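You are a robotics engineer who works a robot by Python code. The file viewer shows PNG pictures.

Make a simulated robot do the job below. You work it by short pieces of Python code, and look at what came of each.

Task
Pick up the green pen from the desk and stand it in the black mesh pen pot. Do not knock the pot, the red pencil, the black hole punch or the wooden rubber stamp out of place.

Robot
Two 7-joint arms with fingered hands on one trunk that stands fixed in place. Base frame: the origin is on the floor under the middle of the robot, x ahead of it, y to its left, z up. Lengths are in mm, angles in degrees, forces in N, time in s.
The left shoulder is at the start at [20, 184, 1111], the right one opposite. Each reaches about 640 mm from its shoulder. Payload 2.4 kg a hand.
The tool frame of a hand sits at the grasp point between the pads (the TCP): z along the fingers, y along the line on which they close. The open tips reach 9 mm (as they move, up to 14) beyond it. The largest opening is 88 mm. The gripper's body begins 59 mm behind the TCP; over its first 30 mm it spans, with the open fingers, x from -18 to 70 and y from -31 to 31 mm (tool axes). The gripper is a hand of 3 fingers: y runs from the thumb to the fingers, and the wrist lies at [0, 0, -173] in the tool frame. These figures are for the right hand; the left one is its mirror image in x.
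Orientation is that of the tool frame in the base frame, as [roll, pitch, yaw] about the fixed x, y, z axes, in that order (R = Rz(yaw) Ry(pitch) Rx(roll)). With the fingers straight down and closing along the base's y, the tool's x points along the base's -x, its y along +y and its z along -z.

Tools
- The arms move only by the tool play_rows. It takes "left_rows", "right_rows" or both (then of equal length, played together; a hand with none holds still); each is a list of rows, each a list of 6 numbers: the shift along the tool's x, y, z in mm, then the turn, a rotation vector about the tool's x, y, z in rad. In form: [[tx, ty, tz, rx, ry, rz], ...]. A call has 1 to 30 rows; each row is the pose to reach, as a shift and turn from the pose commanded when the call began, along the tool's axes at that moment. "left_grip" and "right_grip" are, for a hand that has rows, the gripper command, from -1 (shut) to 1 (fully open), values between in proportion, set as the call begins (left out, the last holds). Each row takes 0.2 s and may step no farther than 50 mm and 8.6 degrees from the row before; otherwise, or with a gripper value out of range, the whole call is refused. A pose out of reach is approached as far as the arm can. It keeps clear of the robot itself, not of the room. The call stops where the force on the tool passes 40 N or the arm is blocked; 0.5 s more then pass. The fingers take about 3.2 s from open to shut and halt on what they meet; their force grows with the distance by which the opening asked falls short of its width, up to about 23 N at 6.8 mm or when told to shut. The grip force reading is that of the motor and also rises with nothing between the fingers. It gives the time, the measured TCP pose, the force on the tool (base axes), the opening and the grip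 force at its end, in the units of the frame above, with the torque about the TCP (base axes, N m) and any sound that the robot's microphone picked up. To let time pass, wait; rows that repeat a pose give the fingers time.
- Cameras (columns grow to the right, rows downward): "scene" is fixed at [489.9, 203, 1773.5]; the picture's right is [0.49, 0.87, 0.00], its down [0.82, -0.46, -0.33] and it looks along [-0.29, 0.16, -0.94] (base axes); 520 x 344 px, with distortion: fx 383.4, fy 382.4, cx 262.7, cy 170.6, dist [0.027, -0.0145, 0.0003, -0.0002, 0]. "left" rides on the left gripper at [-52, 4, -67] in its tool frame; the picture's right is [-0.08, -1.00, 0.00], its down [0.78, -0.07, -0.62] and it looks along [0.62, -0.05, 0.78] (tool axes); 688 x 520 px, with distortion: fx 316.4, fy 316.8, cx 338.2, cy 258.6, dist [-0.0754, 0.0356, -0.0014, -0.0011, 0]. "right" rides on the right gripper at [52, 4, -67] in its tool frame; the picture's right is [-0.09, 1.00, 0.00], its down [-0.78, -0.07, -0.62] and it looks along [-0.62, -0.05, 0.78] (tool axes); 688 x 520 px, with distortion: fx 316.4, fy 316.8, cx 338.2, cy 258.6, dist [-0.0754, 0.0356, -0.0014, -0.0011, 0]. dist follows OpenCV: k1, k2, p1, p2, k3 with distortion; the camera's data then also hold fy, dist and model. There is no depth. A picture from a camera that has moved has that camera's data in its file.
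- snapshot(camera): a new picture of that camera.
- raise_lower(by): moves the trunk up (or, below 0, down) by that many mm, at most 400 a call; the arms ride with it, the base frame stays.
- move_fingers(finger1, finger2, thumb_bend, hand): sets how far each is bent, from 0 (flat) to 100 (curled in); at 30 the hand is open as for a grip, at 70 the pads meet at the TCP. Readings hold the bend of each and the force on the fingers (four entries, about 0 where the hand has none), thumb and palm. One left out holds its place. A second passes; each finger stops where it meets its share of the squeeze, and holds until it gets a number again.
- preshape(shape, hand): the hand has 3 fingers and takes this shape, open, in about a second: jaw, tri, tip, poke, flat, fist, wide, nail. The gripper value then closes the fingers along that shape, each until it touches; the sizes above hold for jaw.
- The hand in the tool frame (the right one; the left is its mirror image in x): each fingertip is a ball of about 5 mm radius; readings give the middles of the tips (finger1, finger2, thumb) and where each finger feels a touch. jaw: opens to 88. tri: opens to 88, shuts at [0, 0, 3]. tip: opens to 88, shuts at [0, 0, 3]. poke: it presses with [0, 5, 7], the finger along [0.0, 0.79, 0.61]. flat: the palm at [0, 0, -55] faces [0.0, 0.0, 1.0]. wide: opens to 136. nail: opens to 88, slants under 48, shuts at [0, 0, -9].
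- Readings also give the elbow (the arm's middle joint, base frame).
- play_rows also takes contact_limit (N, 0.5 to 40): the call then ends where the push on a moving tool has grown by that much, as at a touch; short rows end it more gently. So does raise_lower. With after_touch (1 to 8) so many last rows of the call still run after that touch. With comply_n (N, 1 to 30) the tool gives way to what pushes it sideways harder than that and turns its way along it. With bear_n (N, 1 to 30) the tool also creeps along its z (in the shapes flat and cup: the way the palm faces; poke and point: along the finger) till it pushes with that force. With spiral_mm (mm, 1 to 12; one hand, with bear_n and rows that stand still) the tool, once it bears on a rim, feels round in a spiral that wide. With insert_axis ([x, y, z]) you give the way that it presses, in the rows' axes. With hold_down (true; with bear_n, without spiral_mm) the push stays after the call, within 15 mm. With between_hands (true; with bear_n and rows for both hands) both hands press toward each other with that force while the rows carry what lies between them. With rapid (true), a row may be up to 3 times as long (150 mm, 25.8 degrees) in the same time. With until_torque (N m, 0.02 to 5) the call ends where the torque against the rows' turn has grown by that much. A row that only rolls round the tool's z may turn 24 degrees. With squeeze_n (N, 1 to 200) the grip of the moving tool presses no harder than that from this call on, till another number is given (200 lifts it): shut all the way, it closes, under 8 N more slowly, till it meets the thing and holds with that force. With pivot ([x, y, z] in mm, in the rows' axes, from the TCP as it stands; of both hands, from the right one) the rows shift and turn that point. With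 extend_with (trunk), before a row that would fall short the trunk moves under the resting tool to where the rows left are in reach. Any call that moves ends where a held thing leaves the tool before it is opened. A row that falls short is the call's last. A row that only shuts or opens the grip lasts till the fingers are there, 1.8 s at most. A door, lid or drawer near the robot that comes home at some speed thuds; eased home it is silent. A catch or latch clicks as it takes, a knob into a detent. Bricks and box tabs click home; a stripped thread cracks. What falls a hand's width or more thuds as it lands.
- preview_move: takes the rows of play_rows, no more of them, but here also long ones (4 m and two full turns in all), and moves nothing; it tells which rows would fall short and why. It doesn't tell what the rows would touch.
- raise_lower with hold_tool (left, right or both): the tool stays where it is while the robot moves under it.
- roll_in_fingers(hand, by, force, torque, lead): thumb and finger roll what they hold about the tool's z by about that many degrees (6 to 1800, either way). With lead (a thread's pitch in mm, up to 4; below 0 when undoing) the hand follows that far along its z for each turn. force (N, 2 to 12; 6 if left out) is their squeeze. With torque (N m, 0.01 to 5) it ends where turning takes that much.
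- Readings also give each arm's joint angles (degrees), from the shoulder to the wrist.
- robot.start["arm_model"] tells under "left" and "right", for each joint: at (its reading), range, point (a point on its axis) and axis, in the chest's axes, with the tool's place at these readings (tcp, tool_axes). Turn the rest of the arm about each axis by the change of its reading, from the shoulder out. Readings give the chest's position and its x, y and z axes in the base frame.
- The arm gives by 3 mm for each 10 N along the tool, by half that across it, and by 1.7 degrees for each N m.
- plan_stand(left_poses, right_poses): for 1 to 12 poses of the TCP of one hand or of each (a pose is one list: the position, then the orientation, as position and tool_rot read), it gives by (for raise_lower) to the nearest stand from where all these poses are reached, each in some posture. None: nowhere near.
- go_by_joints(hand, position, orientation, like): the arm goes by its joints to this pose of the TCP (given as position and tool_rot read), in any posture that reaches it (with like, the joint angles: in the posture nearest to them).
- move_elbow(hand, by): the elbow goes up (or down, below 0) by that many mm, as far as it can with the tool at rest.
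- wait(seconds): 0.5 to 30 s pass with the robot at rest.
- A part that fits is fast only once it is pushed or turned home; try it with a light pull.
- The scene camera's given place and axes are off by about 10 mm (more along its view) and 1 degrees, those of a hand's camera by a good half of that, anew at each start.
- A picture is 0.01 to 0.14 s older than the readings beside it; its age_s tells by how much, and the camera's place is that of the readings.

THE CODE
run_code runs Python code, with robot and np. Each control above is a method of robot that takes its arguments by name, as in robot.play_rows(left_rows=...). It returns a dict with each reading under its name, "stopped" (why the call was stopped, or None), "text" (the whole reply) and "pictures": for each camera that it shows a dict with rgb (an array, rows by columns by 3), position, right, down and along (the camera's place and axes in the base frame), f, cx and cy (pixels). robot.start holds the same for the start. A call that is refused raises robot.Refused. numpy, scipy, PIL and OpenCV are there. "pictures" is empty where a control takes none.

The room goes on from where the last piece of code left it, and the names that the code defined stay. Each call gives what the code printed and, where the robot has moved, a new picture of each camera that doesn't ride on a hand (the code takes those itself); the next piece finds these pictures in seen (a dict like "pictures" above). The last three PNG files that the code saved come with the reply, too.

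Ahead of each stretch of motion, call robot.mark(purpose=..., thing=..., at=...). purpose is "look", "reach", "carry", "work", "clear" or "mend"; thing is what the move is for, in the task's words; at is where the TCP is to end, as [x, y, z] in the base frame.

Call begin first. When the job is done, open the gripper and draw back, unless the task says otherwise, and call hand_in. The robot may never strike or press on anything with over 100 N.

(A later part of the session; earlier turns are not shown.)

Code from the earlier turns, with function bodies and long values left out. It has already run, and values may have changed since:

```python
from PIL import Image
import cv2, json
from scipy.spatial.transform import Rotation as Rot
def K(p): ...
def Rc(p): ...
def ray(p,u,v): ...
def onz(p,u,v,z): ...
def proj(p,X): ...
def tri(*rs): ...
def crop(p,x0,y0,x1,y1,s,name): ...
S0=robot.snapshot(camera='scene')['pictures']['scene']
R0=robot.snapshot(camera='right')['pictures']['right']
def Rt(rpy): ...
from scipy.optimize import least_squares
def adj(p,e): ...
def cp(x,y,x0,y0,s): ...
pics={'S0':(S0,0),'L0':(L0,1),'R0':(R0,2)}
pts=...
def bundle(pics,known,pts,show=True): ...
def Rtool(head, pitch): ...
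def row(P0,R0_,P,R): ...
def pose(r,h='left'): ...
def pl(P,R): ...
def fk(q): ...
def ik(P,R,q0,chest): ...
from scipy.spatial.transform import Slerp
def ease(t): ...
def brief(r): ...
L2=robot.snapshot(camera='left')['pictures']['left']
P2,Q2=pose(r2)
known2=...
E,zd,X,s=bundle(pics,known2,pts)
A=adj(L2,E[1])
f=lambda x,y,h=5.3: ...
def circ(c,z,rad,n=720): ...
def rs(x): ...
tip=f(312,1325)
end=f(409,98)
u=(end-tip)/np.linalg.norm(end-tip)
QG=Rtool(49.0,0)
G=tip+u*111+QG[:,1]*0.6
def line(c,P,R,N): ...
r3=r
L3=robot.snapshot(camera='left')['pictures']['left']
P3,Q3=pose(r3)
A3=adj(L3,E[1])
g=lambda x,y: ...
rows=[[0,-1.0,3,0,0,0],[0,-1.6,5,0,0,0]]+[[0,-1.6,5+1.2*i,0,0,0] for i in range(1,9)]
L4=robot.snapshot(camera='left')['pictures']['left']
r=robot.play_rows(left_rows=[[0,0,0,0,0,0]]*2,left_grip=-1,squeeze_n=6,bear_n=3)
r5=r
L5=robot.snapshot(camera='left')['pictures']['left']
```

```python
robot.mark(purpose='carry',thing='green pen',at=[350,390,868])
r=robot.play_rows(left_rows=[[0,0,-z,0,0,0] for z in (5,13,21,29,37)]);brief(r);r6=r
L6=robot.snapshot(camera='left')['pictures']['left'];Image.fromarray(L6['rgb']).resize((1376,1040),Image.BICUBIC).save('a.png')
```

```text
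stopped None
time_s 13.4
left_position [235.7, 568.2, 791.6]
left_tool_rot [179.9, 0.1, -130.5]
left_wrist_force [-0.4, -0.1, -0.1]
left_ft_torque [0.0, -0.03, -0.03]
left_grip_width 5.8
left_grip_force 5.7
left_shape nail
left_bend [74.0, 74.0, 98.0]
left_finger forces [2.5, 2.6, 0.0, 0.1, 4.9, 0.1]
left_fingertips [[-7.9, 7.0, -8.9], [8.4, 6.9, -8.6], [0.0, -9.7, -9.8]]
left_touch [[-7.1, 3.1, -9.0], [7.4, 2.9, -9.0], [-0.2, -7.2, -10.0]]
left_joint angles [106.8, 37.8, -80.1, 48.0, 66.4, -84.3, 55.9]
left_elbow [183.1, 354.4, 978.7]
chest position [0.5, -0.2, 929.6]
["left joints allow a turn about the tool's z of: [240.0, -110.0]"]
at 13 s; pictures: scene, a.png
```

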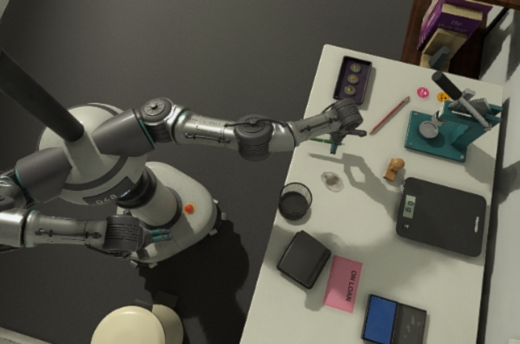

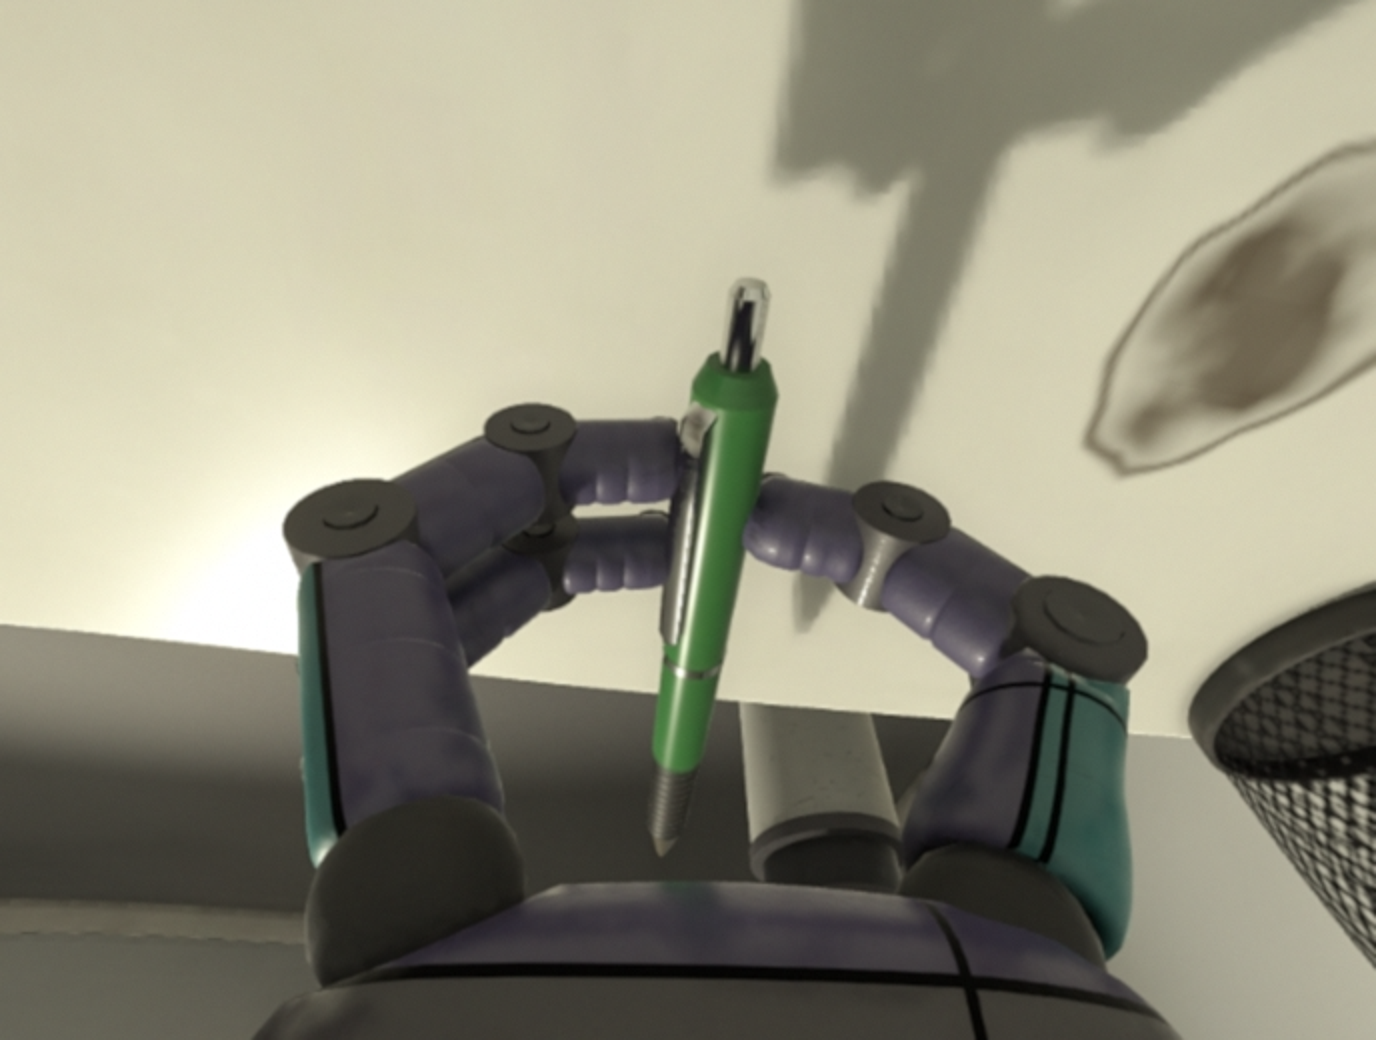

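```python
P6,Q6=pose(r6);A6=adj(L6,E[1]);zd=760.2
def pentip(Ac,P,Q,uv,L=112.3):
    o,d=ray(Ac,*uv);o=Q.T@(o-P);d=Q.T@d;c=np.array([0,-1.8,-9.]);b=(o-c)@d
    return o+d*(-b+np.sqrt(b*b-((o-c)@(o-c)-L*L)))
P5,Q5=pose(r5);print(Q5.T@(onz(adj(L5,E[1]),663/2-.5,868/2-.5,zd+5)-P5),Q5.T@(onz(adj(L5,E[1]),749/2-.5,288/2-.5,zd+5)-P5))
tt=pentip(A6,P6,Q6,(661/2-.5,856/2-.5));print(tt)
pot=np.array([330.7,385.2])
def carry(hd,pit,N=18):
    R=Rtool(hd,pit);fw=np.array([np.cos(np.radians(hd)),np.sin(np.radians(hd))])
    tipE=np.r_[pot-fw*5,zd+93+25];PE=tipE-R@tt
    sl=Slerp([0,1],Rot.from_matrix([Q6,R]))
    c1=P6+[10,-15,110];c2=PE+[-25,45,15];out=[]
    for i in range(1,N+1):
        t=ease(i/N);P=(1-t)**3*P6+3*t*(1-t)**2*c1+3*t*t*(1-t)*c2+t**3*PE
        out.append((P,sl(t).as_matrix()))
    return out
ch=np.array([0.5,0,929.6])
for hd in (-15,0,15,30,50,65):
    w=carry(hd,72);q=np.array(r6['left_joint angles']);tot=0
    PE,R=w[-1];fw=R[:2,2]/np.linalg.norm(R[:2,2])
    w2=w+[(PE+np.r_[-fw*20,-114]*k/6,R) for k in range(1,7)]
    for i,(P,Rr_) in enumerate(w2):
        q2,e=ik(P,Rr_,q,ch);tot+=np.abs(q2-q).sum();q=q2
        if i in(9,17,23):print('  ',q,round(e,1),fk(q)[2][3]+ch)
    print(hd,round(tot),robot.preview_move(left_rows=[row(P6,Q6,*k) for k in w2])['text'].split('\n')[0])
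for P,R in carry(15,72): 
    t=P+R@tt;print(P,t,round(np.linalg.norm(t[:2]-pot)))
```

```text
[112.   -3.2  -9. ] [-30.   -3.4  -9. ]
[112.3  -1.5  -7. ]
   [140.8   8.2 -80.8  91.8  82.9 -79.4   6.7] 0.0 [ 170.7  243.8 1108. ]
   [147.9   3.5 -65.5 106.  104.3 -84.8 -29.2] 0.0 [ 155.6  222.6 1125.1]
   [136.4  15.9 -57.9 114.5 111.6 -88.8 -53.9] 0.0 [ 184.8  270.9 1082.6]
-15 370 every row is in reach
   [138.1   3.6 -82.7  95.9  86.1 -73.9  11.3] 0.0 [ 180.9  225.3 1104.2]
   [143.4  -6.4 -69.6 114.8 116.7 -78.6 -24.5] 0.0 [ 171.   182.  1117.5]
   [130.9   4.8 -59.8 125.  130.4 -88.4 -48.8] 0.0 [ 207.7  226.7 1074.7]
0 409 every row is in reach
   [134.7  -0.5 -84.9  98.8  88.3 -69.   17.2] 0.0 [ 192.   208.  1096.7]
   [135.8 -16.7 -75.  120.8 127.4 -71.3 -15.2] 0.0 [ 189.8  139.5 1094.7]
   [121.5  -9.4 -63.1 132.4 149.4 -84.9 -35.4] 0.0 [ 230.9  168.2 1045.2]
15 433 every row is in reach
   [130.7  -4.2 -87.3 100.7  89.1 -64.7  24.8] 0.0 [ 203.3  192.6 1085.9]
   [139.6 -23.  -68.5 123.5 132.9 -50.7 -12.4] 0.0 [ 176.4  113.1 1098.6]
   [120.3 -20.2 -60.5 135.8 162.5 -68.6 -28.1] 0.0 [ 227.4  122.9 1035.9]
30 474 every row is in reach
   [124.6  -8.2 -91.3 101.3  87.1 -60.2  37.6] 0.0 [ 217.8  176.1 1067.1]
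   [  79.3  -23.  -130.   121.4  128.1  -70.4   49.8] 0.0 [247.4 109.2 904. ]
   [  44.   -23.  -136.4  133.1  146.4  -68.2   63.9] 0.0 [191.8 107.3 779.7]
50 483 every row is in reach
   [119.6 -10.2 -94.8 100.4  83.4 -58.6  49. ] 0.0 [ 227.8  167.6 1050.5]
   [  74.5  -23.  -136.2  115.8  111.   -63.7   70.8] 0.0 [244.3 107.4 887.3]
   [  41.8  -23.  -144.3  126.1  122.9  -62.9   86.5] 0.0 [186.8 104.8 775.5]
65 452 every row is in reach
[236.  567.8 794.5] [163.7 481.7 800.1] 193
[237.  566.3 802.9] [163.5 481.2 804.9] 193
[239.3 563.3 815.8] [164.  479.7 812.4] 192
[243.2 558.2 832.4] [166.2 476.9 821.8] 188
[249.4 550.4 851.7] [170.7 472.3 832.5] 182
[257.9 539.8 872.7] [178.2 465.8 843.8] 172
[268.6 526.4 894.1] [188.9 457.3 855. ] 159
[281.2 510.7 915. ] [202.6 447.3 865.3] 142
[294.9 493.4 934.1] [218.6 436.5 874.1] 123
[309.  475.4 950.6] [236.1 425.5 881. ] 103
[322.4 457.9 964. ] [254.1 415.  885.6] 82
[334.6 441.7 973.8] [271.5 405.7 887.9] 63
[344.8 427.5 980.1] [287.3 398.  888.1] 45
[352.9 415.9 983.4] [300.8 392.2 886.5] 31
[358.8 407.1 984.4] [311.6 388.1 884. ] 19
[362.6 400.9 984. ] [319.5 385.6 881.2] 11
[364.7 397.2 983.2] [324.2 384.3 879. ] 7
[365.4 396.  982.8] [325.9 383.9 878.2] 5
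at 13 s; pictures: scene
```

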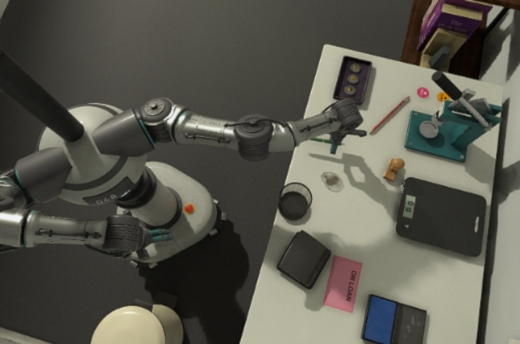

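```python
w=carry(0,72,20)
rows=[row(P6,Q6,*k) for k in w]
robot.mark(purpose='carry',thing='green pen',at=[348,385,867])
r=robot.play_rows(left_rows=rows);brief(r);r7=r;print(w[-1][0])
L7=robot.snapshot(camera='left')['pictures']['left'];Image.fromarray(L7['rgb']).resize((1376,1040),Image.BICUBIC).save('a.png')
S7=robot.snapshot(camera='scene')['pictures']['scene'];crop(S7,230,130,370,250,8,'b.png')
```

```text
stopped None
time_s 17.7
left_position [365.4, 385.1, 984.9]
left_tool_rot [-178.8, 72.0, -179.0]
left_wrist_force [-0.7, 0.1, -1.3]
left_ft_torque [-0.02, -0.03, -0.02]
left_grip_width 5.9
left_grip_force 5.9
left_shape nail
left_bend [74.0, 74.0, 97.0]
left_finger forces [2.6, 2.4, 0.0, 0.0, 4.6, 0.1]
left_fingertips [[-7.9, 7.0, -8.9], [8.4, 6.9, -8.6], [0.7, -10.1, -9.9]]
left_touch [[-8.5, 3.0, -9.1], [8.1, 3.2, -8.4], [0.3, -6.7, -10.6]]
left_joint angles [144.9, -6.0, -68.5, 114.7, 115.6, -77.6, -24.7]
left_elbow [164.2, 184.8, 1120.6]
chest position [0.5, -0.3, 929.7]
["left joints allow a turn about the tool's z of: [180.0, -210.0]"]
[367.  386.7 982.8]
at 18 s; pictures: scene, a.png, b.png
```

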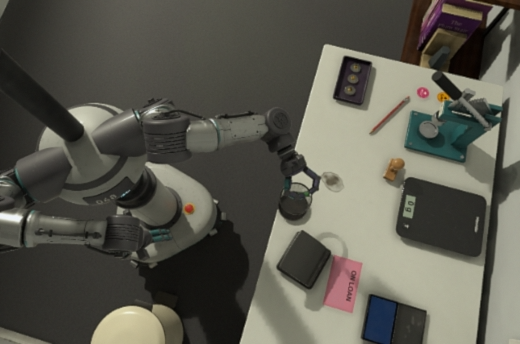

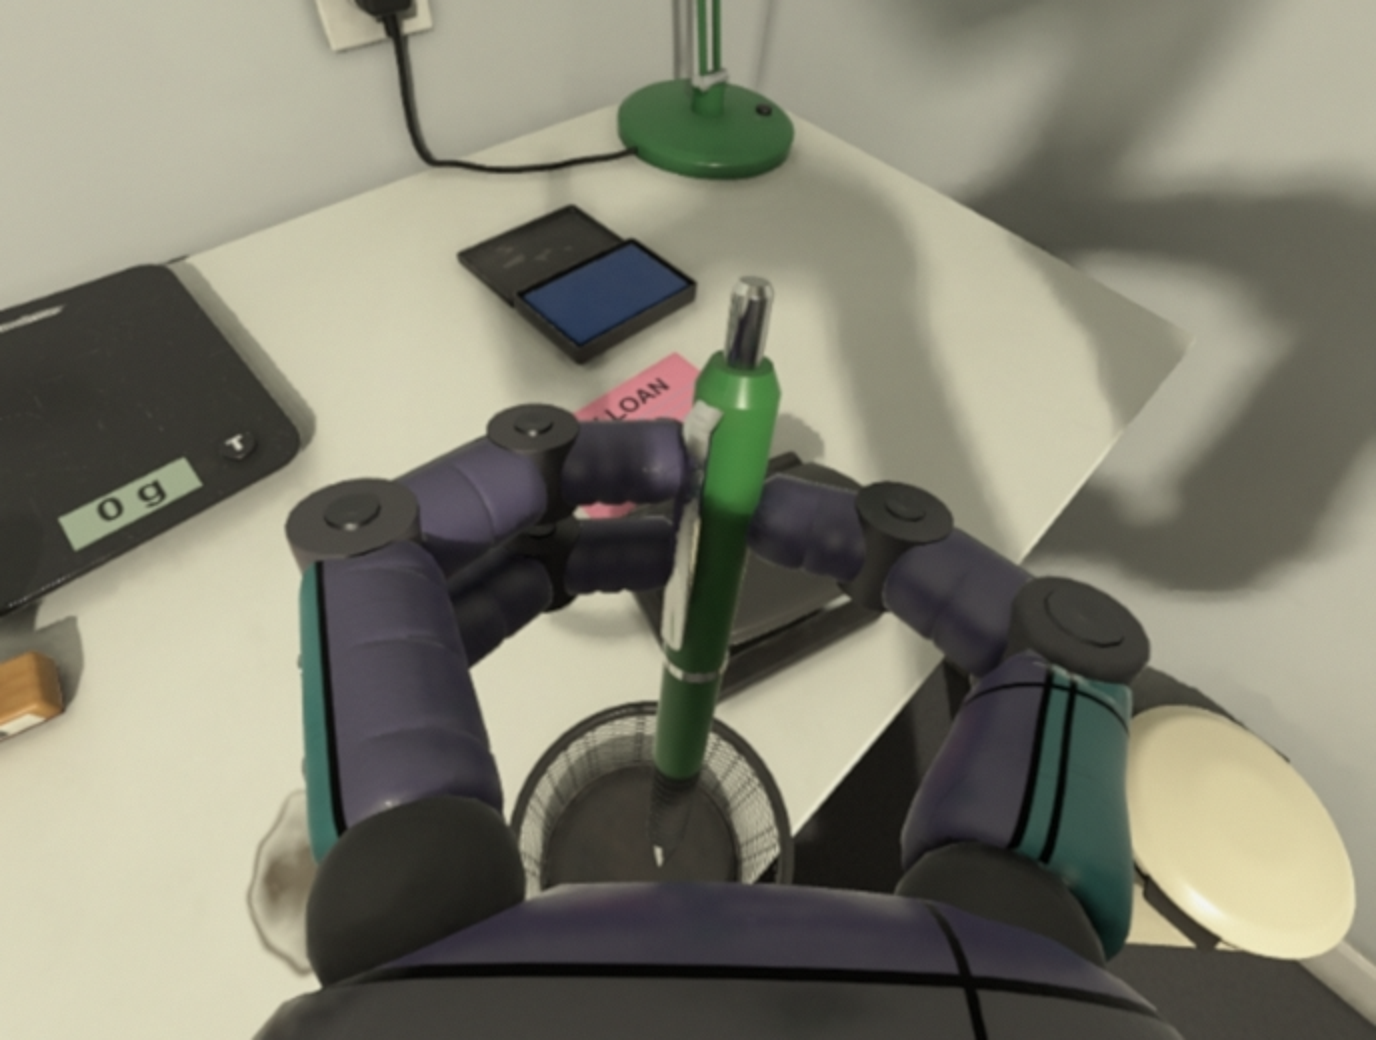

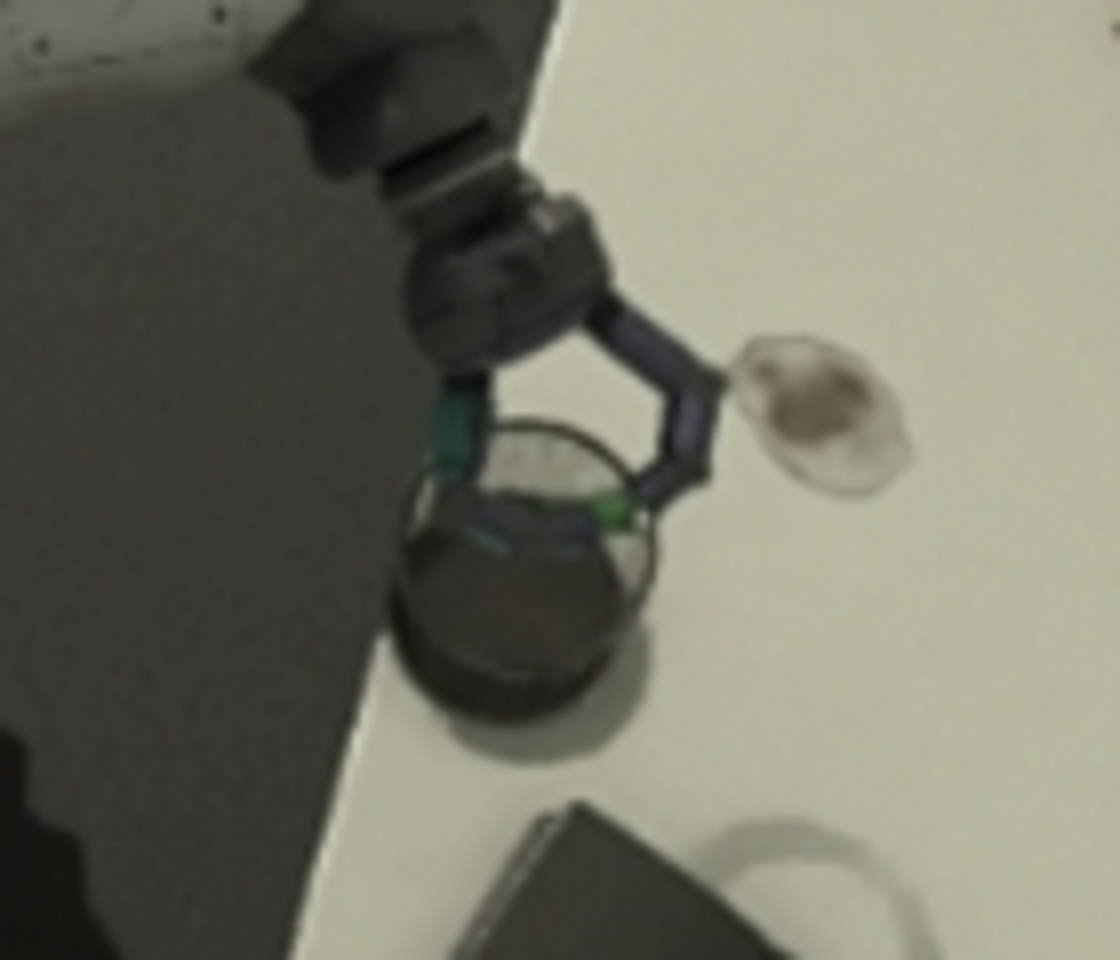

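```python
P7,Q7=pose(r7)
pics.update({'L7':(L7,1),'L3':(L3,1),'L4':(L4,1)})
h2=lambda x,y:(x/2-.5,y/2-.5)
pts['note2'][2]['L7']=h2(675,352);pts['pad'][2]['L7']=h2(457,256)
pts['ptip'][2]['L3']=h2(665,826);pts['ptip'][2]['L4']=h2(654,866);pts['pend'][2]['L3']=h2(746,247);pts['stain'][2]['L4']=h2(1258,551)
known3=known2+[('L7',[635.3,376,760.3],h2(675,352),50)]
E2,zd2,X2,s=bundle(pics,known3,pts,show=False);print(zd2,np.round(E2,2).tolist())
for EE in (E,E2):
    A7=adj(L7,EE[1]);S=adj(S0,EE[0]);Rr=adj(R0,EE[2]);A=adj(L2,EE[1])
    obs_b=[(S,cp(*p,265,120,10)) for p in[(139,860),(165,950),(220,997),(285,1010),(350,992)]]+[(Rr,cp(*p,540,20,5)) for p in[(338,500),(372,385),(480,270),(600,212),(700,198)]]+[(A,cp(*p,490,10,3)) for p in[(222,860),(290,762),(400,697),(540,663)]]
    obs_t=[(S,cp(*p,265,120,10)) for p in[(305,628),(420,680),(467,785),(440,875),(305,945),(195,672)]]+[(Rr,cp(*p,540,20,5)) for p in[(680,630),(700,560),(700,695)]]+[(A7,h2(*p)) for p in[(517,815),(555,748),(640,707),(745,748),(782,820),(786,870)]]
    sp=least_squares(rs,[331,386,40,40,92],diff_step=1e-3);print('pot',sp.x,sp.fun)
    t7=pentip(A7,P7,Q7,h2(660,867));print('tip',t7,P7+Q7@t7)
im=np.array(Image.fromarray(L7['rgb']).resize((688*5,520*5),Image.BICUBIC))
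for z,rad in((zd,sp.x[2]),(zd+sp.x[4],sp.x[3])):
    for p in proj(A7,circ(sp.x[:2],z,rad,60)): cv2.circle(im,tuple(int(v) for v in (p+.5)*5),3,(255,0,0),-1)
Image.fromarray(im[1600:2400,1150:2150]).save('a.png')
```

```text
760.283728689004 [[-4.87, -0.29, -4.2, -1.53, 0.3, -0.34], [-1.05, 5.02, -5.37, -0.71, -0.62, -0.07], [-0.18, 2.86, -1.55, 0.02, 0.04, -0.06]]
pot [330.8 384.8  39.8  39.7  92.8] [1.5 0.7 0.2 0.3 0.5 0.3 1.2 1.3 0.5 0.7 1.2 0.3 0.1 1.3 0.2 0.5 0.2 0.2
 1.  0.2 0.2 0.6 1.1 0.1 0.1 0.1 0.1 0.1 0.3]
tip [112.3  -1.3  -8.6] [322.5 383.3 880.8]
pot [330.8 385.   39.9  39.7  94. ] [2.  1.2 0.5 0.4 0.4 0.2 0.9 1.3 0.8 1.3 1.7 0.2 0.5 2.1 0.2 0.3 0.  0.1
 0.9 0.4 0.1 0.9 1.5 0.8 0.5 0.1 0.5 0.5 0.9]
tip [112.3  -1.7  -8.4] [322.7 382.9 880.7]
at 18 s; pictures: a.png
```

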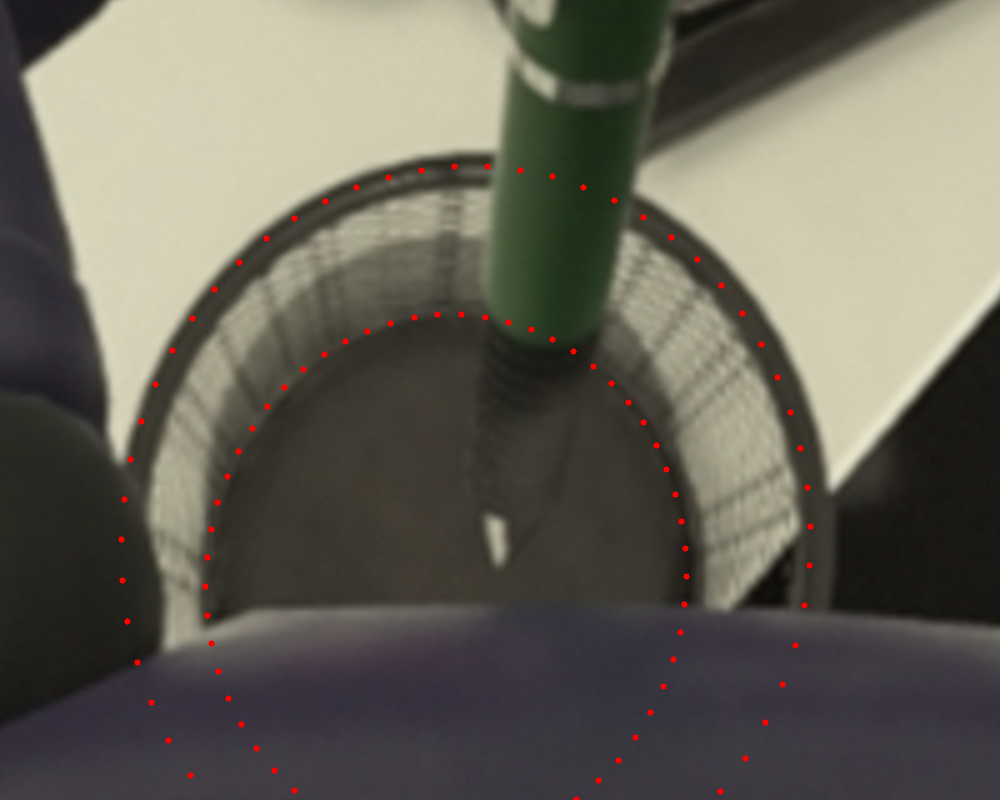

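```python
pot=np.array([330.8,384.8]);tt=np.array([112.3,-1.5,-8.5])
QF=Rot.from_euler('x',5.5,degrees=True).as_matrix()@Rtool(0,72)
tipF=np.r_[pot+27*np.array([-.955,.29]),764.0];PF=tipF-QF@tt
PM=PF+[2,0,13]
for k in ([16,35,-15],[16,20,-5],[15,7,-9],[8,-36,-15],[8,-45,-15],[18,0,-59]):
    X_=PF+QF@k;print(k,X_,np.linalg.norm(X_[:2]-pot))
rows=line((P7,Q7),PM,QF,10)
pv=robot.preview_move(left_rows=rows+[row(P7,Q7,PF,QF)])['text'];print(PF,pv);assert pv.startswith('every')
robot.mark(purpose='carry',thing='green pen',at=[float(v) for v in PF])
r=robot.play_rows(left_rows=rows);brief(r);r8=r
P8,Q8=pose(r8);print('tip',P8+Q8@tt)
L8=robot.snapshot(camera='left')['pictures']['left'];Image.fromarray(L8['rgb']).resize((1376,1040),Image.BICUBIC).save('a.png')
```

```text
[16, 35, -15] [328.6 420.  860.7] 35.26047754533911
[16, 20, -5] [338.1 405.4 856.1] 21.81487135957985
[15, 7, -9] [334.6 392.2 857.1] 8.3277355137259
[8, -36, -15] [331.1 348.6 861.4] 36.2120831696626
[8, -45, -15] [331.1 339.6 860.6] 45.17045866621141
[18, 0, -59] [286.1 384.  868.9] 44.67966124224297
[347.8 384.1 867.8] every row is in reach
left fingertips at the last pose, as now bent (base frame): [[343.0, 391.0, 878.0], [338.0, 393.0, 863.0], [339.0, 374.0, 869.0]]
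stopped stopped in row 4 (left hand): the held thing left the tool; the commanded pose is now the measured one
time_s 18.8
left_position [362.8, 386.6, 955.0]
left_tool_rot [175.5, 72.2, 175.5]
left_wrist_force [-0.5, -0.1, 0.1]
left_ft_torque [0.02, 0.0, -0.03]
left_grip_width 0.0
left_grip_force 1.9
left_shape nail
left_bend [77.0, 77.0, 96.0]
left_finger forces [0.0, 0.0, 0.0, 0.0, 0.0, 0.0]
left_fingertips [[-6.9, 2.4, -7.6], [8.2, 1.3, -8.1], [-0.7, -5.7, -10.0]]
left_joint angles [142.5, -3.9, -66.2, 118.9, 119.9, -79.0, -33.6]
left_elbow [174.9, 193.3, 1115.1]
chest position [0.5, -0.3, 929.7]
["left joints allow a turn about the tool's z of: [170.0, -220.0]", 'stopped in row 4 (left hand): the held thing left the tool; the commanded pose is now the measured one']
tip [320.5 387.8 850.6]
at 19 s; pictures: scene, a.png
```

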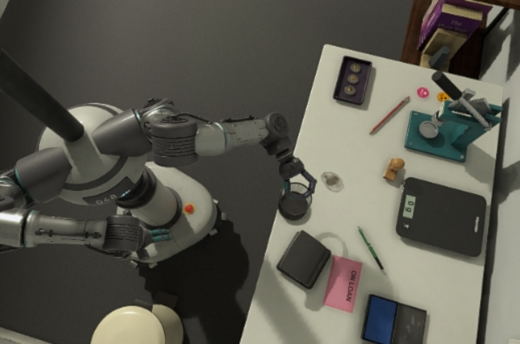

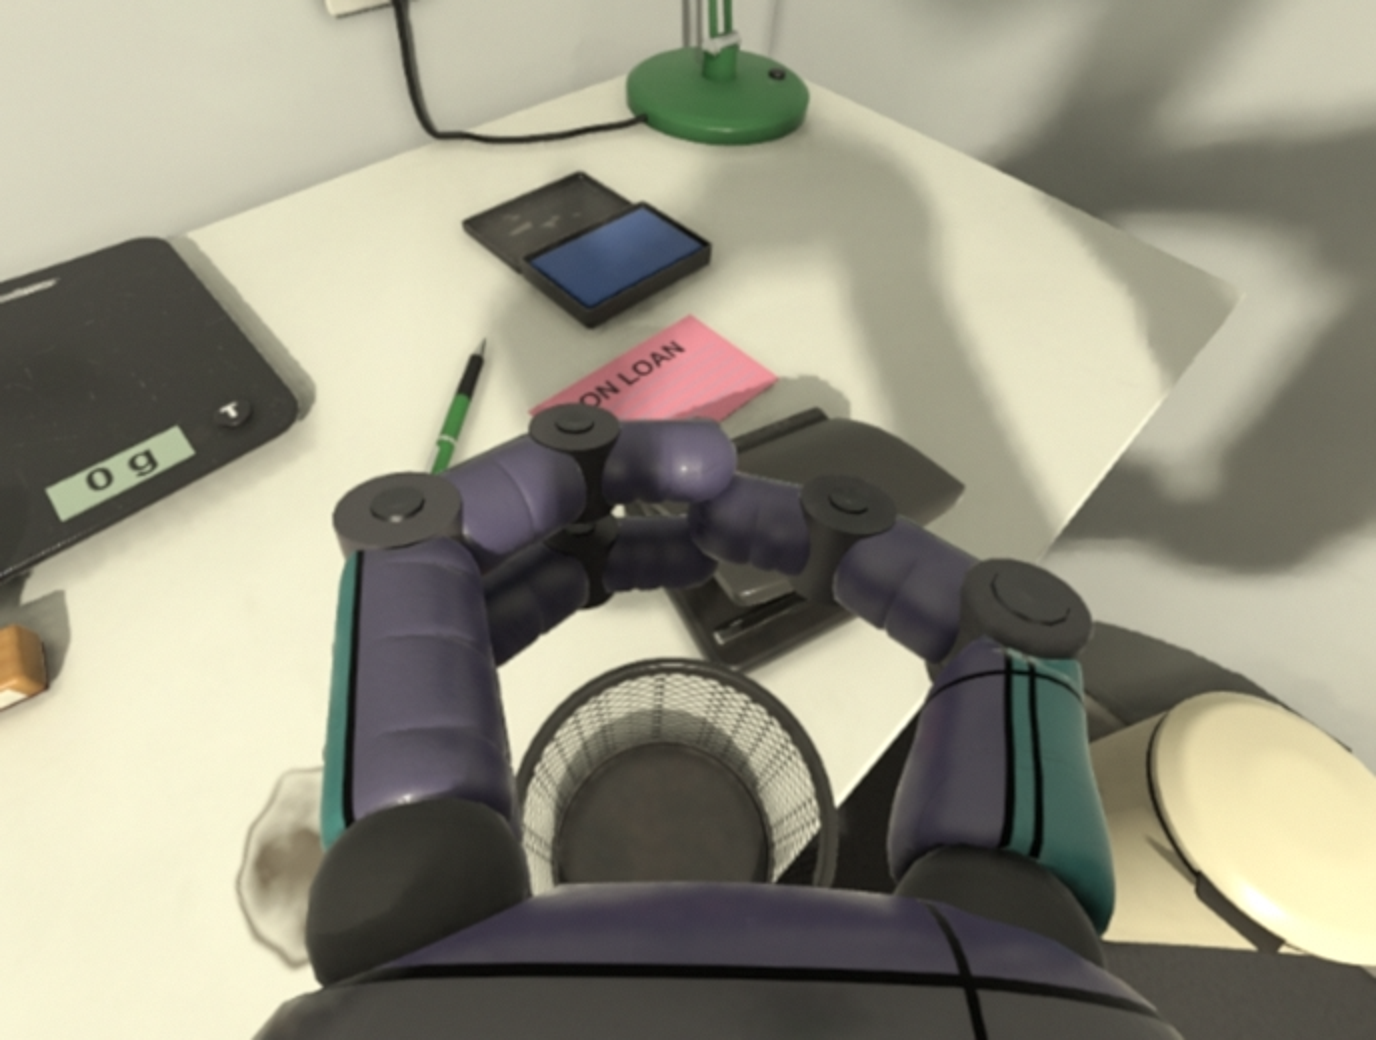

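```python
print(r8['text'])
S8=robot.snapshot(camera='scene')['pictures']['scene']
def avg(cam,n=6):
    ps=[robot.snapshot(camera=cam)['pictures'][cam] for _ in range(n)];p=dict(ps[0]);p['rgb']=np.mean([q['rgb'] for q in ps],0).round().astype(np.uint8);return p
S8=avg('scene');L8=avg('left')
crop(S8,265,140,445,320,6,'a.png');crop(S8,345,215,405,285,14,'b.png');crop(L8,180,150,280,250,9,'c.png')
```

```text
time_s: 18.8
left_position: [362.8, 386.6, 955.0]
left_tool_rot: [175.5, 72.2, 175.5]
left_wrist_force: [-0.5, -0.1, 0.1]
left_ft_torque: [0.02, 0.0, -0.03]
left_grip_width: 0.0
left_grip_force: 1.9
left_shape: nail
left_bend: [77.0, 77.0, 96.0]
left_finger forces: [0.0, 0.0, 0.0, 0.0, 0.0, 0.0]
left_fingertips: [[-6.9, 2.4, -7.6], [8.2, 1.3, -8.1], [-0.7, -5.7, -10.0]]
left_joint angles: [142.5, -3.9, -66.2, 118.9, 119.9, -79.0, -33.6]
left_elbow: [174.9, 193.3, 1115.1]
right_position: [274.8, 28.8, 901.2]
right_tool_rot: [179.9, 0.0, -179.8]
right_wrist_force: [-0.4, -0.7, 0.7]
right_ft_torque: [0.01, 0.0, -0.02]
right_grip_width: 88.1
right_grip_force: 0.0
right_shape: jaw
right_bend: [30.0, 30.0, 30.0]
right_finger forces: [0.1, 0.1, 0.0, 0.1, 0.0, 0.0]
right_fingertips: [[8.3, 49.7, 4.4], [-7.6, 48.7, 5.1], [0.3, -49.9, 3.5]]
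right_joint angles: [148.9, -2.5, 54.8, 90.5, -25.2, -70.3, -30.0]
right_elbow: [155.7, -154.4, 1126.5]
left joints allow a turn about the tool's z of: [170.0, -220.0]
trunk travel left (down, up): [-144.0, 686.0]
chest position: [0.5, -0.3, 929.7]
chest axes: [[1.0, 0.0, -0.0002], [0.0, 1.0, -0.0002], [0.0002, 0.0002, 1.0]]
stopped in row 4 (left hand): the held thing left the tool; the commanded pose is now the measured one
at 19 s; pictures: a.png, b.png, c.png
```

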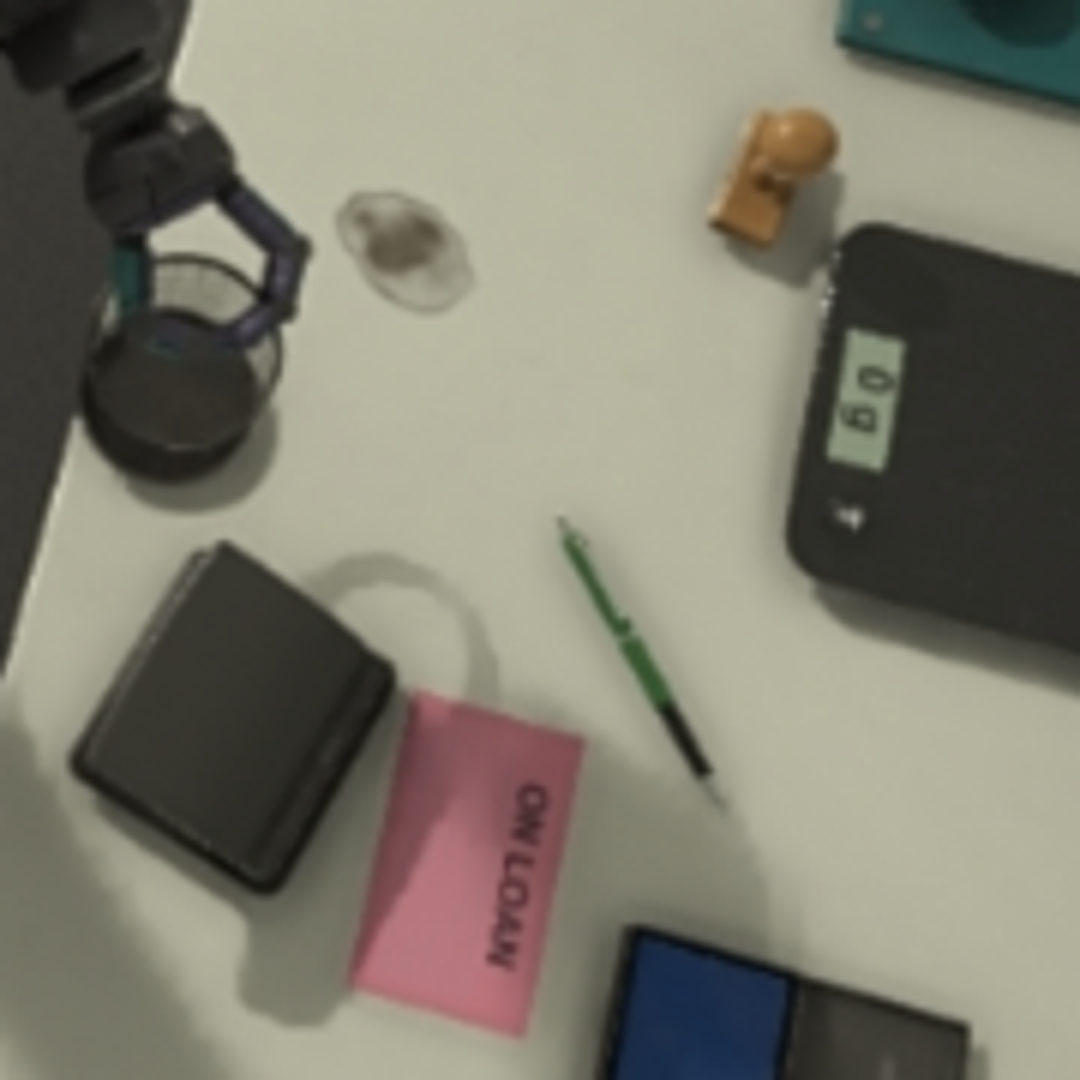

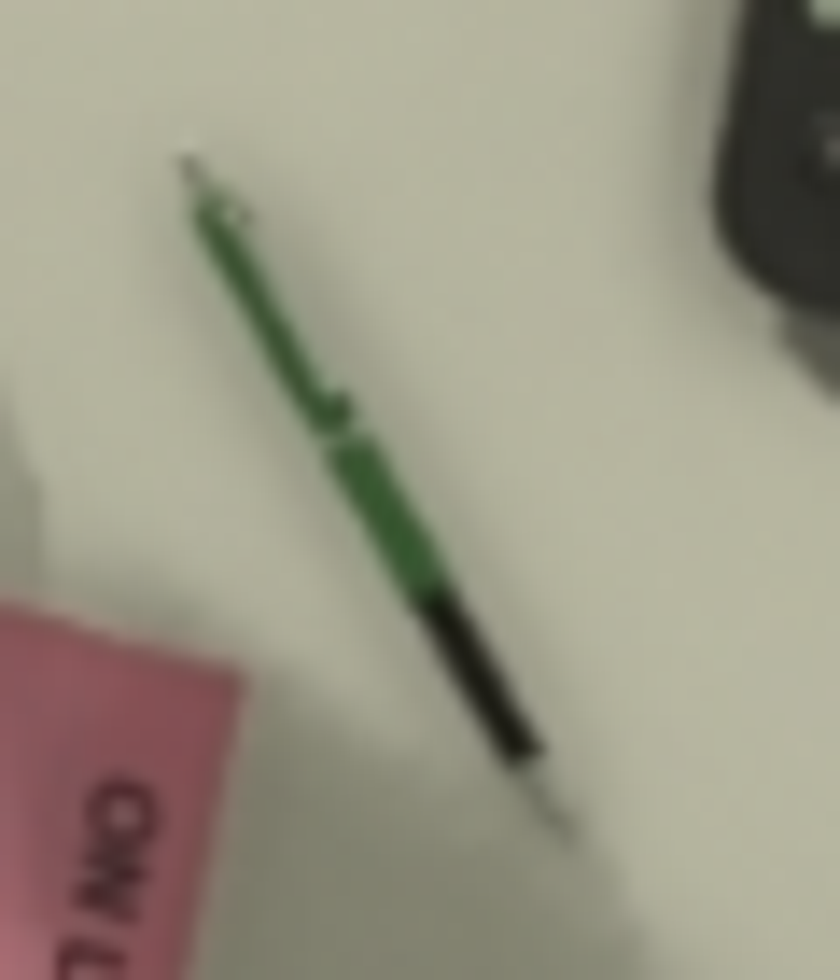

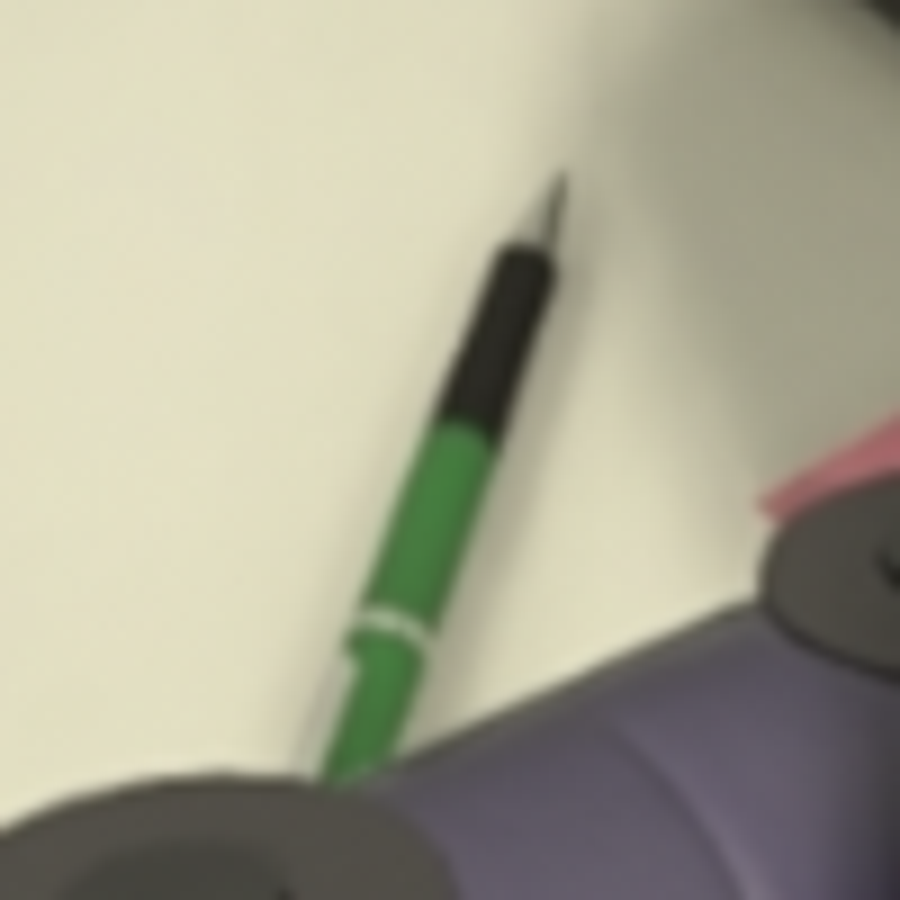

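```python
E=(E+E2)/2;S=adj(S8,E[0]);A8=adj(L8,E[1])
pe=onz(S,*cp(183,155,345,215,14),zd+5);pt=onz(S,*cp(575,845,345,215,14),zd+5)
print(pe,pt,np.linalg.norm(pe-pt),onz(A8,*cp(567,170,180,150,9),zd+5),onz(A8,*cp(389,630,180,150,9),zd+5))
def topview(c,name,z=None,x0=100,x1=750,y0=230,y1=830,s=2,marks=()):
    z=zd if z is None else z
    xs=x1-np.arange((x1-x0)*s)/s;ys=y1-np.arange((y1-y0)*s)/s
    XX,YY=np.meshgrid(xs,ys,indexing='ij');uv=proj(c,np.c_[XX.ravel(),YY.ravel(),np.full(XX.size,z)]).reshape(*XX.shape,2).astype(np.float32)
    im=cv2.remap(c['rgb'],uv[...,0],uv[...,1],cv2.INTER_CUBIC)
    tp=lambda x,y:(int((y1-y)*s),int((x1-x)*s))
    for x in range(100,800,50): cv2.line(im,tp(x,y0),tp(x,y1),(90,90,200),1);cv2.putText(im,str(x),tp(x,y1),0,.5,(255,0,0))
    for y in range(250,850,50): cv2.line(im,tp(x0,y),tp(x1,y),(90,90,200),1);cv2.putText(im,str(y),tp(x1-8,y),0,.5,(255,0,0))
    for rad in(450,500,550,600): cv2.circle(im,tp(20,184),rad*s,(255,120,0),1)
    for m in marks: cv2.circle(im,tp(*m[:2]),4,(255,0,0),-1)
    Image.fromarray(im).save(name)
topview(S,'a.png')
```

```text
[461.1 508.5 765.2] [600.8 500.6 765.2] 139.9713156670602 [600.  501.5 765.2] [520.1 506.9 765.2]
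at 19 s; pictures: a.png
```

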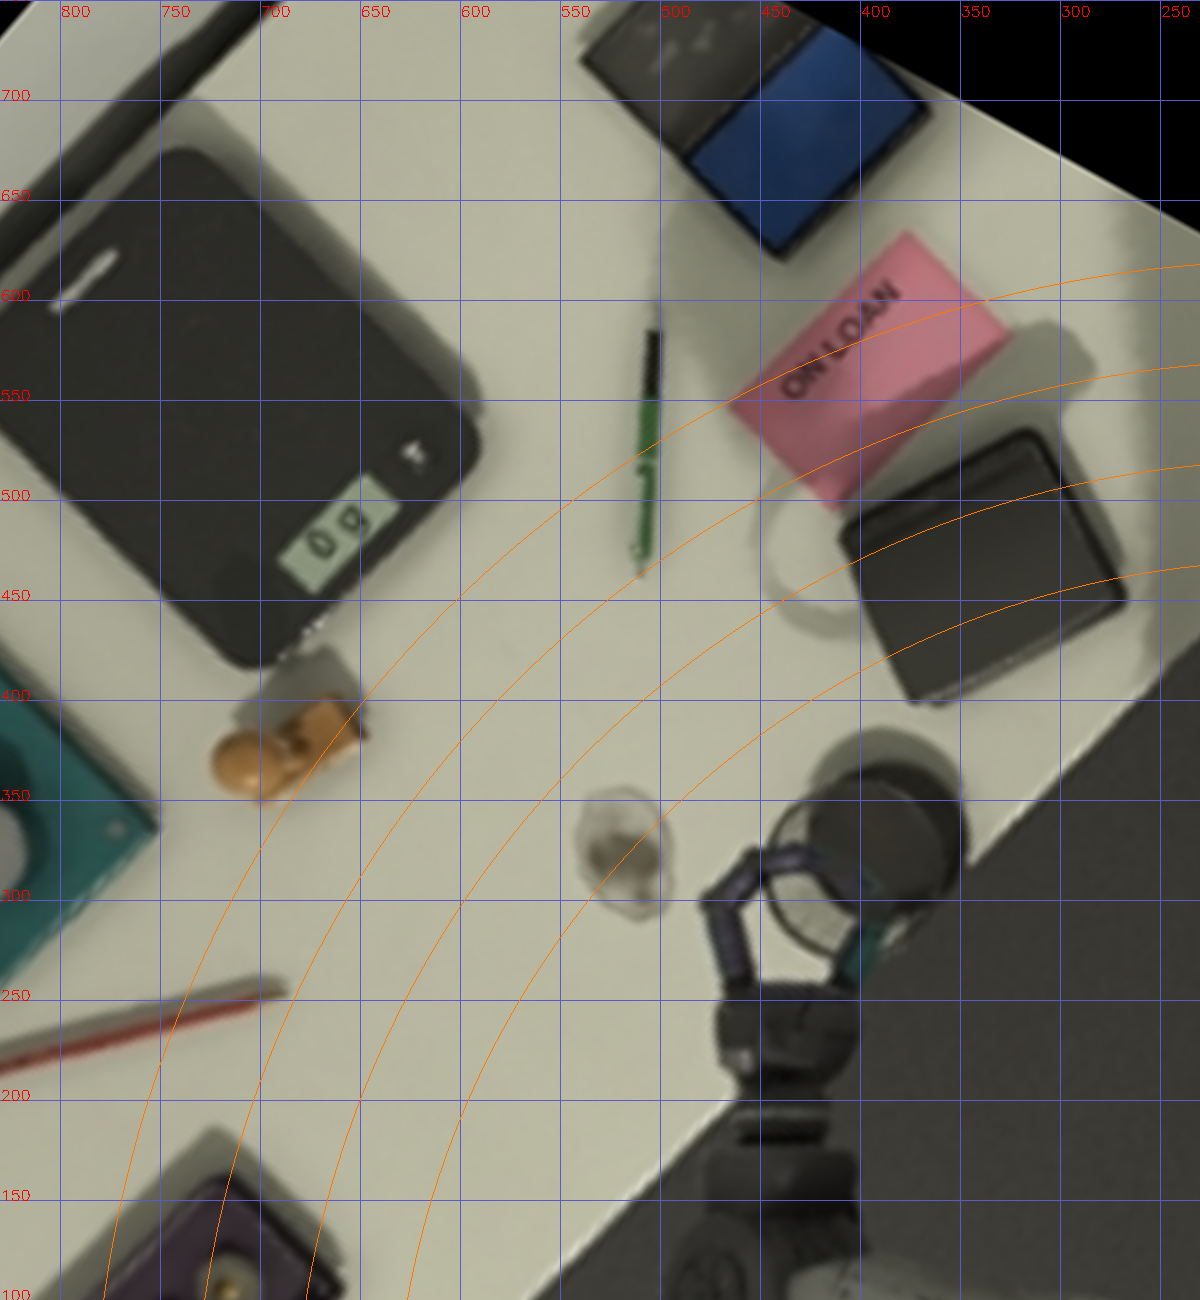

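```python
pe=np.array([459.5,510.0,zd+5]);pt=np.array([600.4,501.2,zd+5]);pu=(pt-pe)/np.linalg.norm(pt-pe)
Mt=np.array([4,-.5,3.])
def Rp(hd,pit,ro=25): return Rtool(hd,pit)@Rot.from_euler('z',ro,degrees=True).as_matrix()
def dpot(X):
    X=np.atleast_2d(X);dr=np.maximum(np.linalg.norm(X[:,:2]-pot,axis=1)-42,0);dz=np.maximum(X[:,2]-856,0);return np.hypot(dr,dz)
def clear(q,ch):
    p,R,J=fk(q);p=p+ch;J=J+ch;t=np.linspace(0,1,25)[:,None]
    fa=(dpot(J[3]+(J[5]-J[3])*t)-(42-12*t.ravel())).min()
    wr=dpot(J[5])[0]-46
    hd=(dpot(J[5]+(p-R[:,2]*59-J[5])*t)-36).min()
    fi=dpot(np.array([p+R@[x,y,z] for x in(-18,18) for y in(-40,0,40) for z in(-50,-20,9)])).min()
    return np.array([fa,wr,hd,fi])
M=pe+pu*23
for hd in (-3,3,8,13):
  for pit in (48,52,56,60,64):
    R=Rp(hd,pit);P=M-R@Mt;Ph=P-R[:,2]*25+[0,0,25]
    w=[(np.array([420,470,900.]),Rp(hd/2,(72+pit)/2,14)),(Ph,R),(P,R)]
    q=np.array(r8['left_joint angles']);prev=(P8,Q8);mn=np.full(4,1e3)
    for k in w:
        sl=Slerp([0,1],Rot.from_matrix([prev[1],k[1]]))
        for t in (.25,.5,.75,1): q,e=ik(prev[0]+(k[0]-prev[0])*t,sl(t).as_matrix(),q,ch);mn=np.minimum(mn,clear(q,ch))
        prev=k
    J=fk(q)[2]
    print(hd,pit,round(np.linalg.norm(J[5]-J[1])),q,J[3]+ch,mn,robot.preview_move(left_rows=[row(P8,Q8,*k) for k in w])['text'].split('\n')[0][:100])
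```

```text
-3 48 463 [ 86.8  39.  -58.1  13.  106.6 -56.2  -5.7] [191.2 352.  906.6] [15.3 40.7 49.7 42.3] left hand would fall short: row 3 (row 3: the arm is stretched; short by 22.0 mm and 0.0 degrees; no
-3 52 463 [ 85.4  39.7 -57.4  13.  112.3 -55.5  -9.8] [188.5 354.  902.1] [14.  41.3 48.  40.5] left hand would fall short: row 3 (row 3: the arm is stretched; short by 9.0 mm and 0.0 degrees; the
-3 56 463 [ 84.2  40.1 -55.5  14.  117.2 -55.1 -14.7] [187.  354.8 898. ] [13.2 42.6 45.9 38.8] every row is in reach
-3 60 461 [ 87.1  36.9 -52.6  24.8 122.2 -56.9 -25.6] [198.  344.5 905. ] [ 8.5 42.4 43.5 37.4] every row is in reach
-3 64 459 [ 87.5  36.3 -50.   28.8 126.8 -57.9 -32.4] [200.3 341.9 905.1] [ 6.8 42.8 40.7 36.1] every row is in reach
3 48 462 [ 88.5  35.1 -61.9  19.6 109.  -53.9  -3.3] [202.5 340.4 912.9] [11.2 35.8 45.5 40.6] every row is in reach
3 52 457 [ 91.4  31.3 -58.7  31.3 114.7 -53.8 -15.3] [213.3 327.7 921.1] [ 7.5 31.2 41.2 38.6] every row is in reach
3 56 453 [ 92.6  30.1 -56.   37.  120.2 -53.9 -23.9] [216.8 323.  924. ] [ 3.3 28.  38.  36.8] every row is in reach
3 60 449 [ 93.   29.7 -53.6  40.8 125.7 -54.5 -31.2] [218.1 321.1 924.6] [-0.9 26.6 36.6 35.3] every row is in reach
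3 64 447 [ 92.8  29.8 -51.2  43.2 130.9 -55.5 -37.6] [218.3 320.8 923.3] [-4.4 26.4 34.1 34. ] every row is in reach
8 48 456 [ 92.7  28.3 -61.8  33.5 110.3 -51.5  -7. ] [220.4 317.7 926.8] [10.6 26.  36.  39.5] every row is in reach
8 52 450 [ 94.1  26.6 -59.   40.3 116.3 -50.7 -16.6] [224.6 311.3 931.1] [ 5.4 20.2 30.2 37.4] every row is in reach
8 56 445 [ 94.9  25.8 -56.5  44.9 122.6 -50.6 -25.1] [226.6 308.  933.1] [-0.4 15.9 25.9 35.6] every row is in reach
8 60 441 [ 95.2  25.6 -54.2  48.2 128.8 -51.2 -32.7] [227.4 306.7 933.3] [-6.3 13.6 23.6 33.9] every row is in reach
8 64 438 [ 95.   25.7 -52.1  50.5 134.8 -52.4 -39.5] [227.4 306.6 931.8] [-11.4  12.3  22.3  32.6] every row is in reach
13 48 450 [ 94.4  24.2 -62.1  40.3 110.8 -48.1  -6. ] [229.3 303.4 933.6] [ 9.6 17.  27.  38.7] every row is in reach
13 52 444 [ 95.6  22.9 -59.3  46.1 117.6 -47.  -15.8] [232.1 298.  937.3] [ 3.2  9.7 19.7 36.6] every row is in reach
13 56 439 [ 96.3  22.3 -56.9  50.3 124.8 -46.8 -24.8] [233.6 295.1 939.1] [-4.   4.1 14.1 34.7] every row is in reach
13 60 434 [ 96.5  22.  -54.8  53.5 131.9 -47.5 -33. ] [234.3 293.7 939. ] [-11.3   0.5  10.5  33. ] every row is in reach
13 64 431 [ 96.2  22.1 -52.9  55.7 138.8 -48.9 -40.2] [234.6 293.4 937.2] [-18.4  -1.8   8.2  31.6] every row is in reach
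at 19 s; pictures: scene
```

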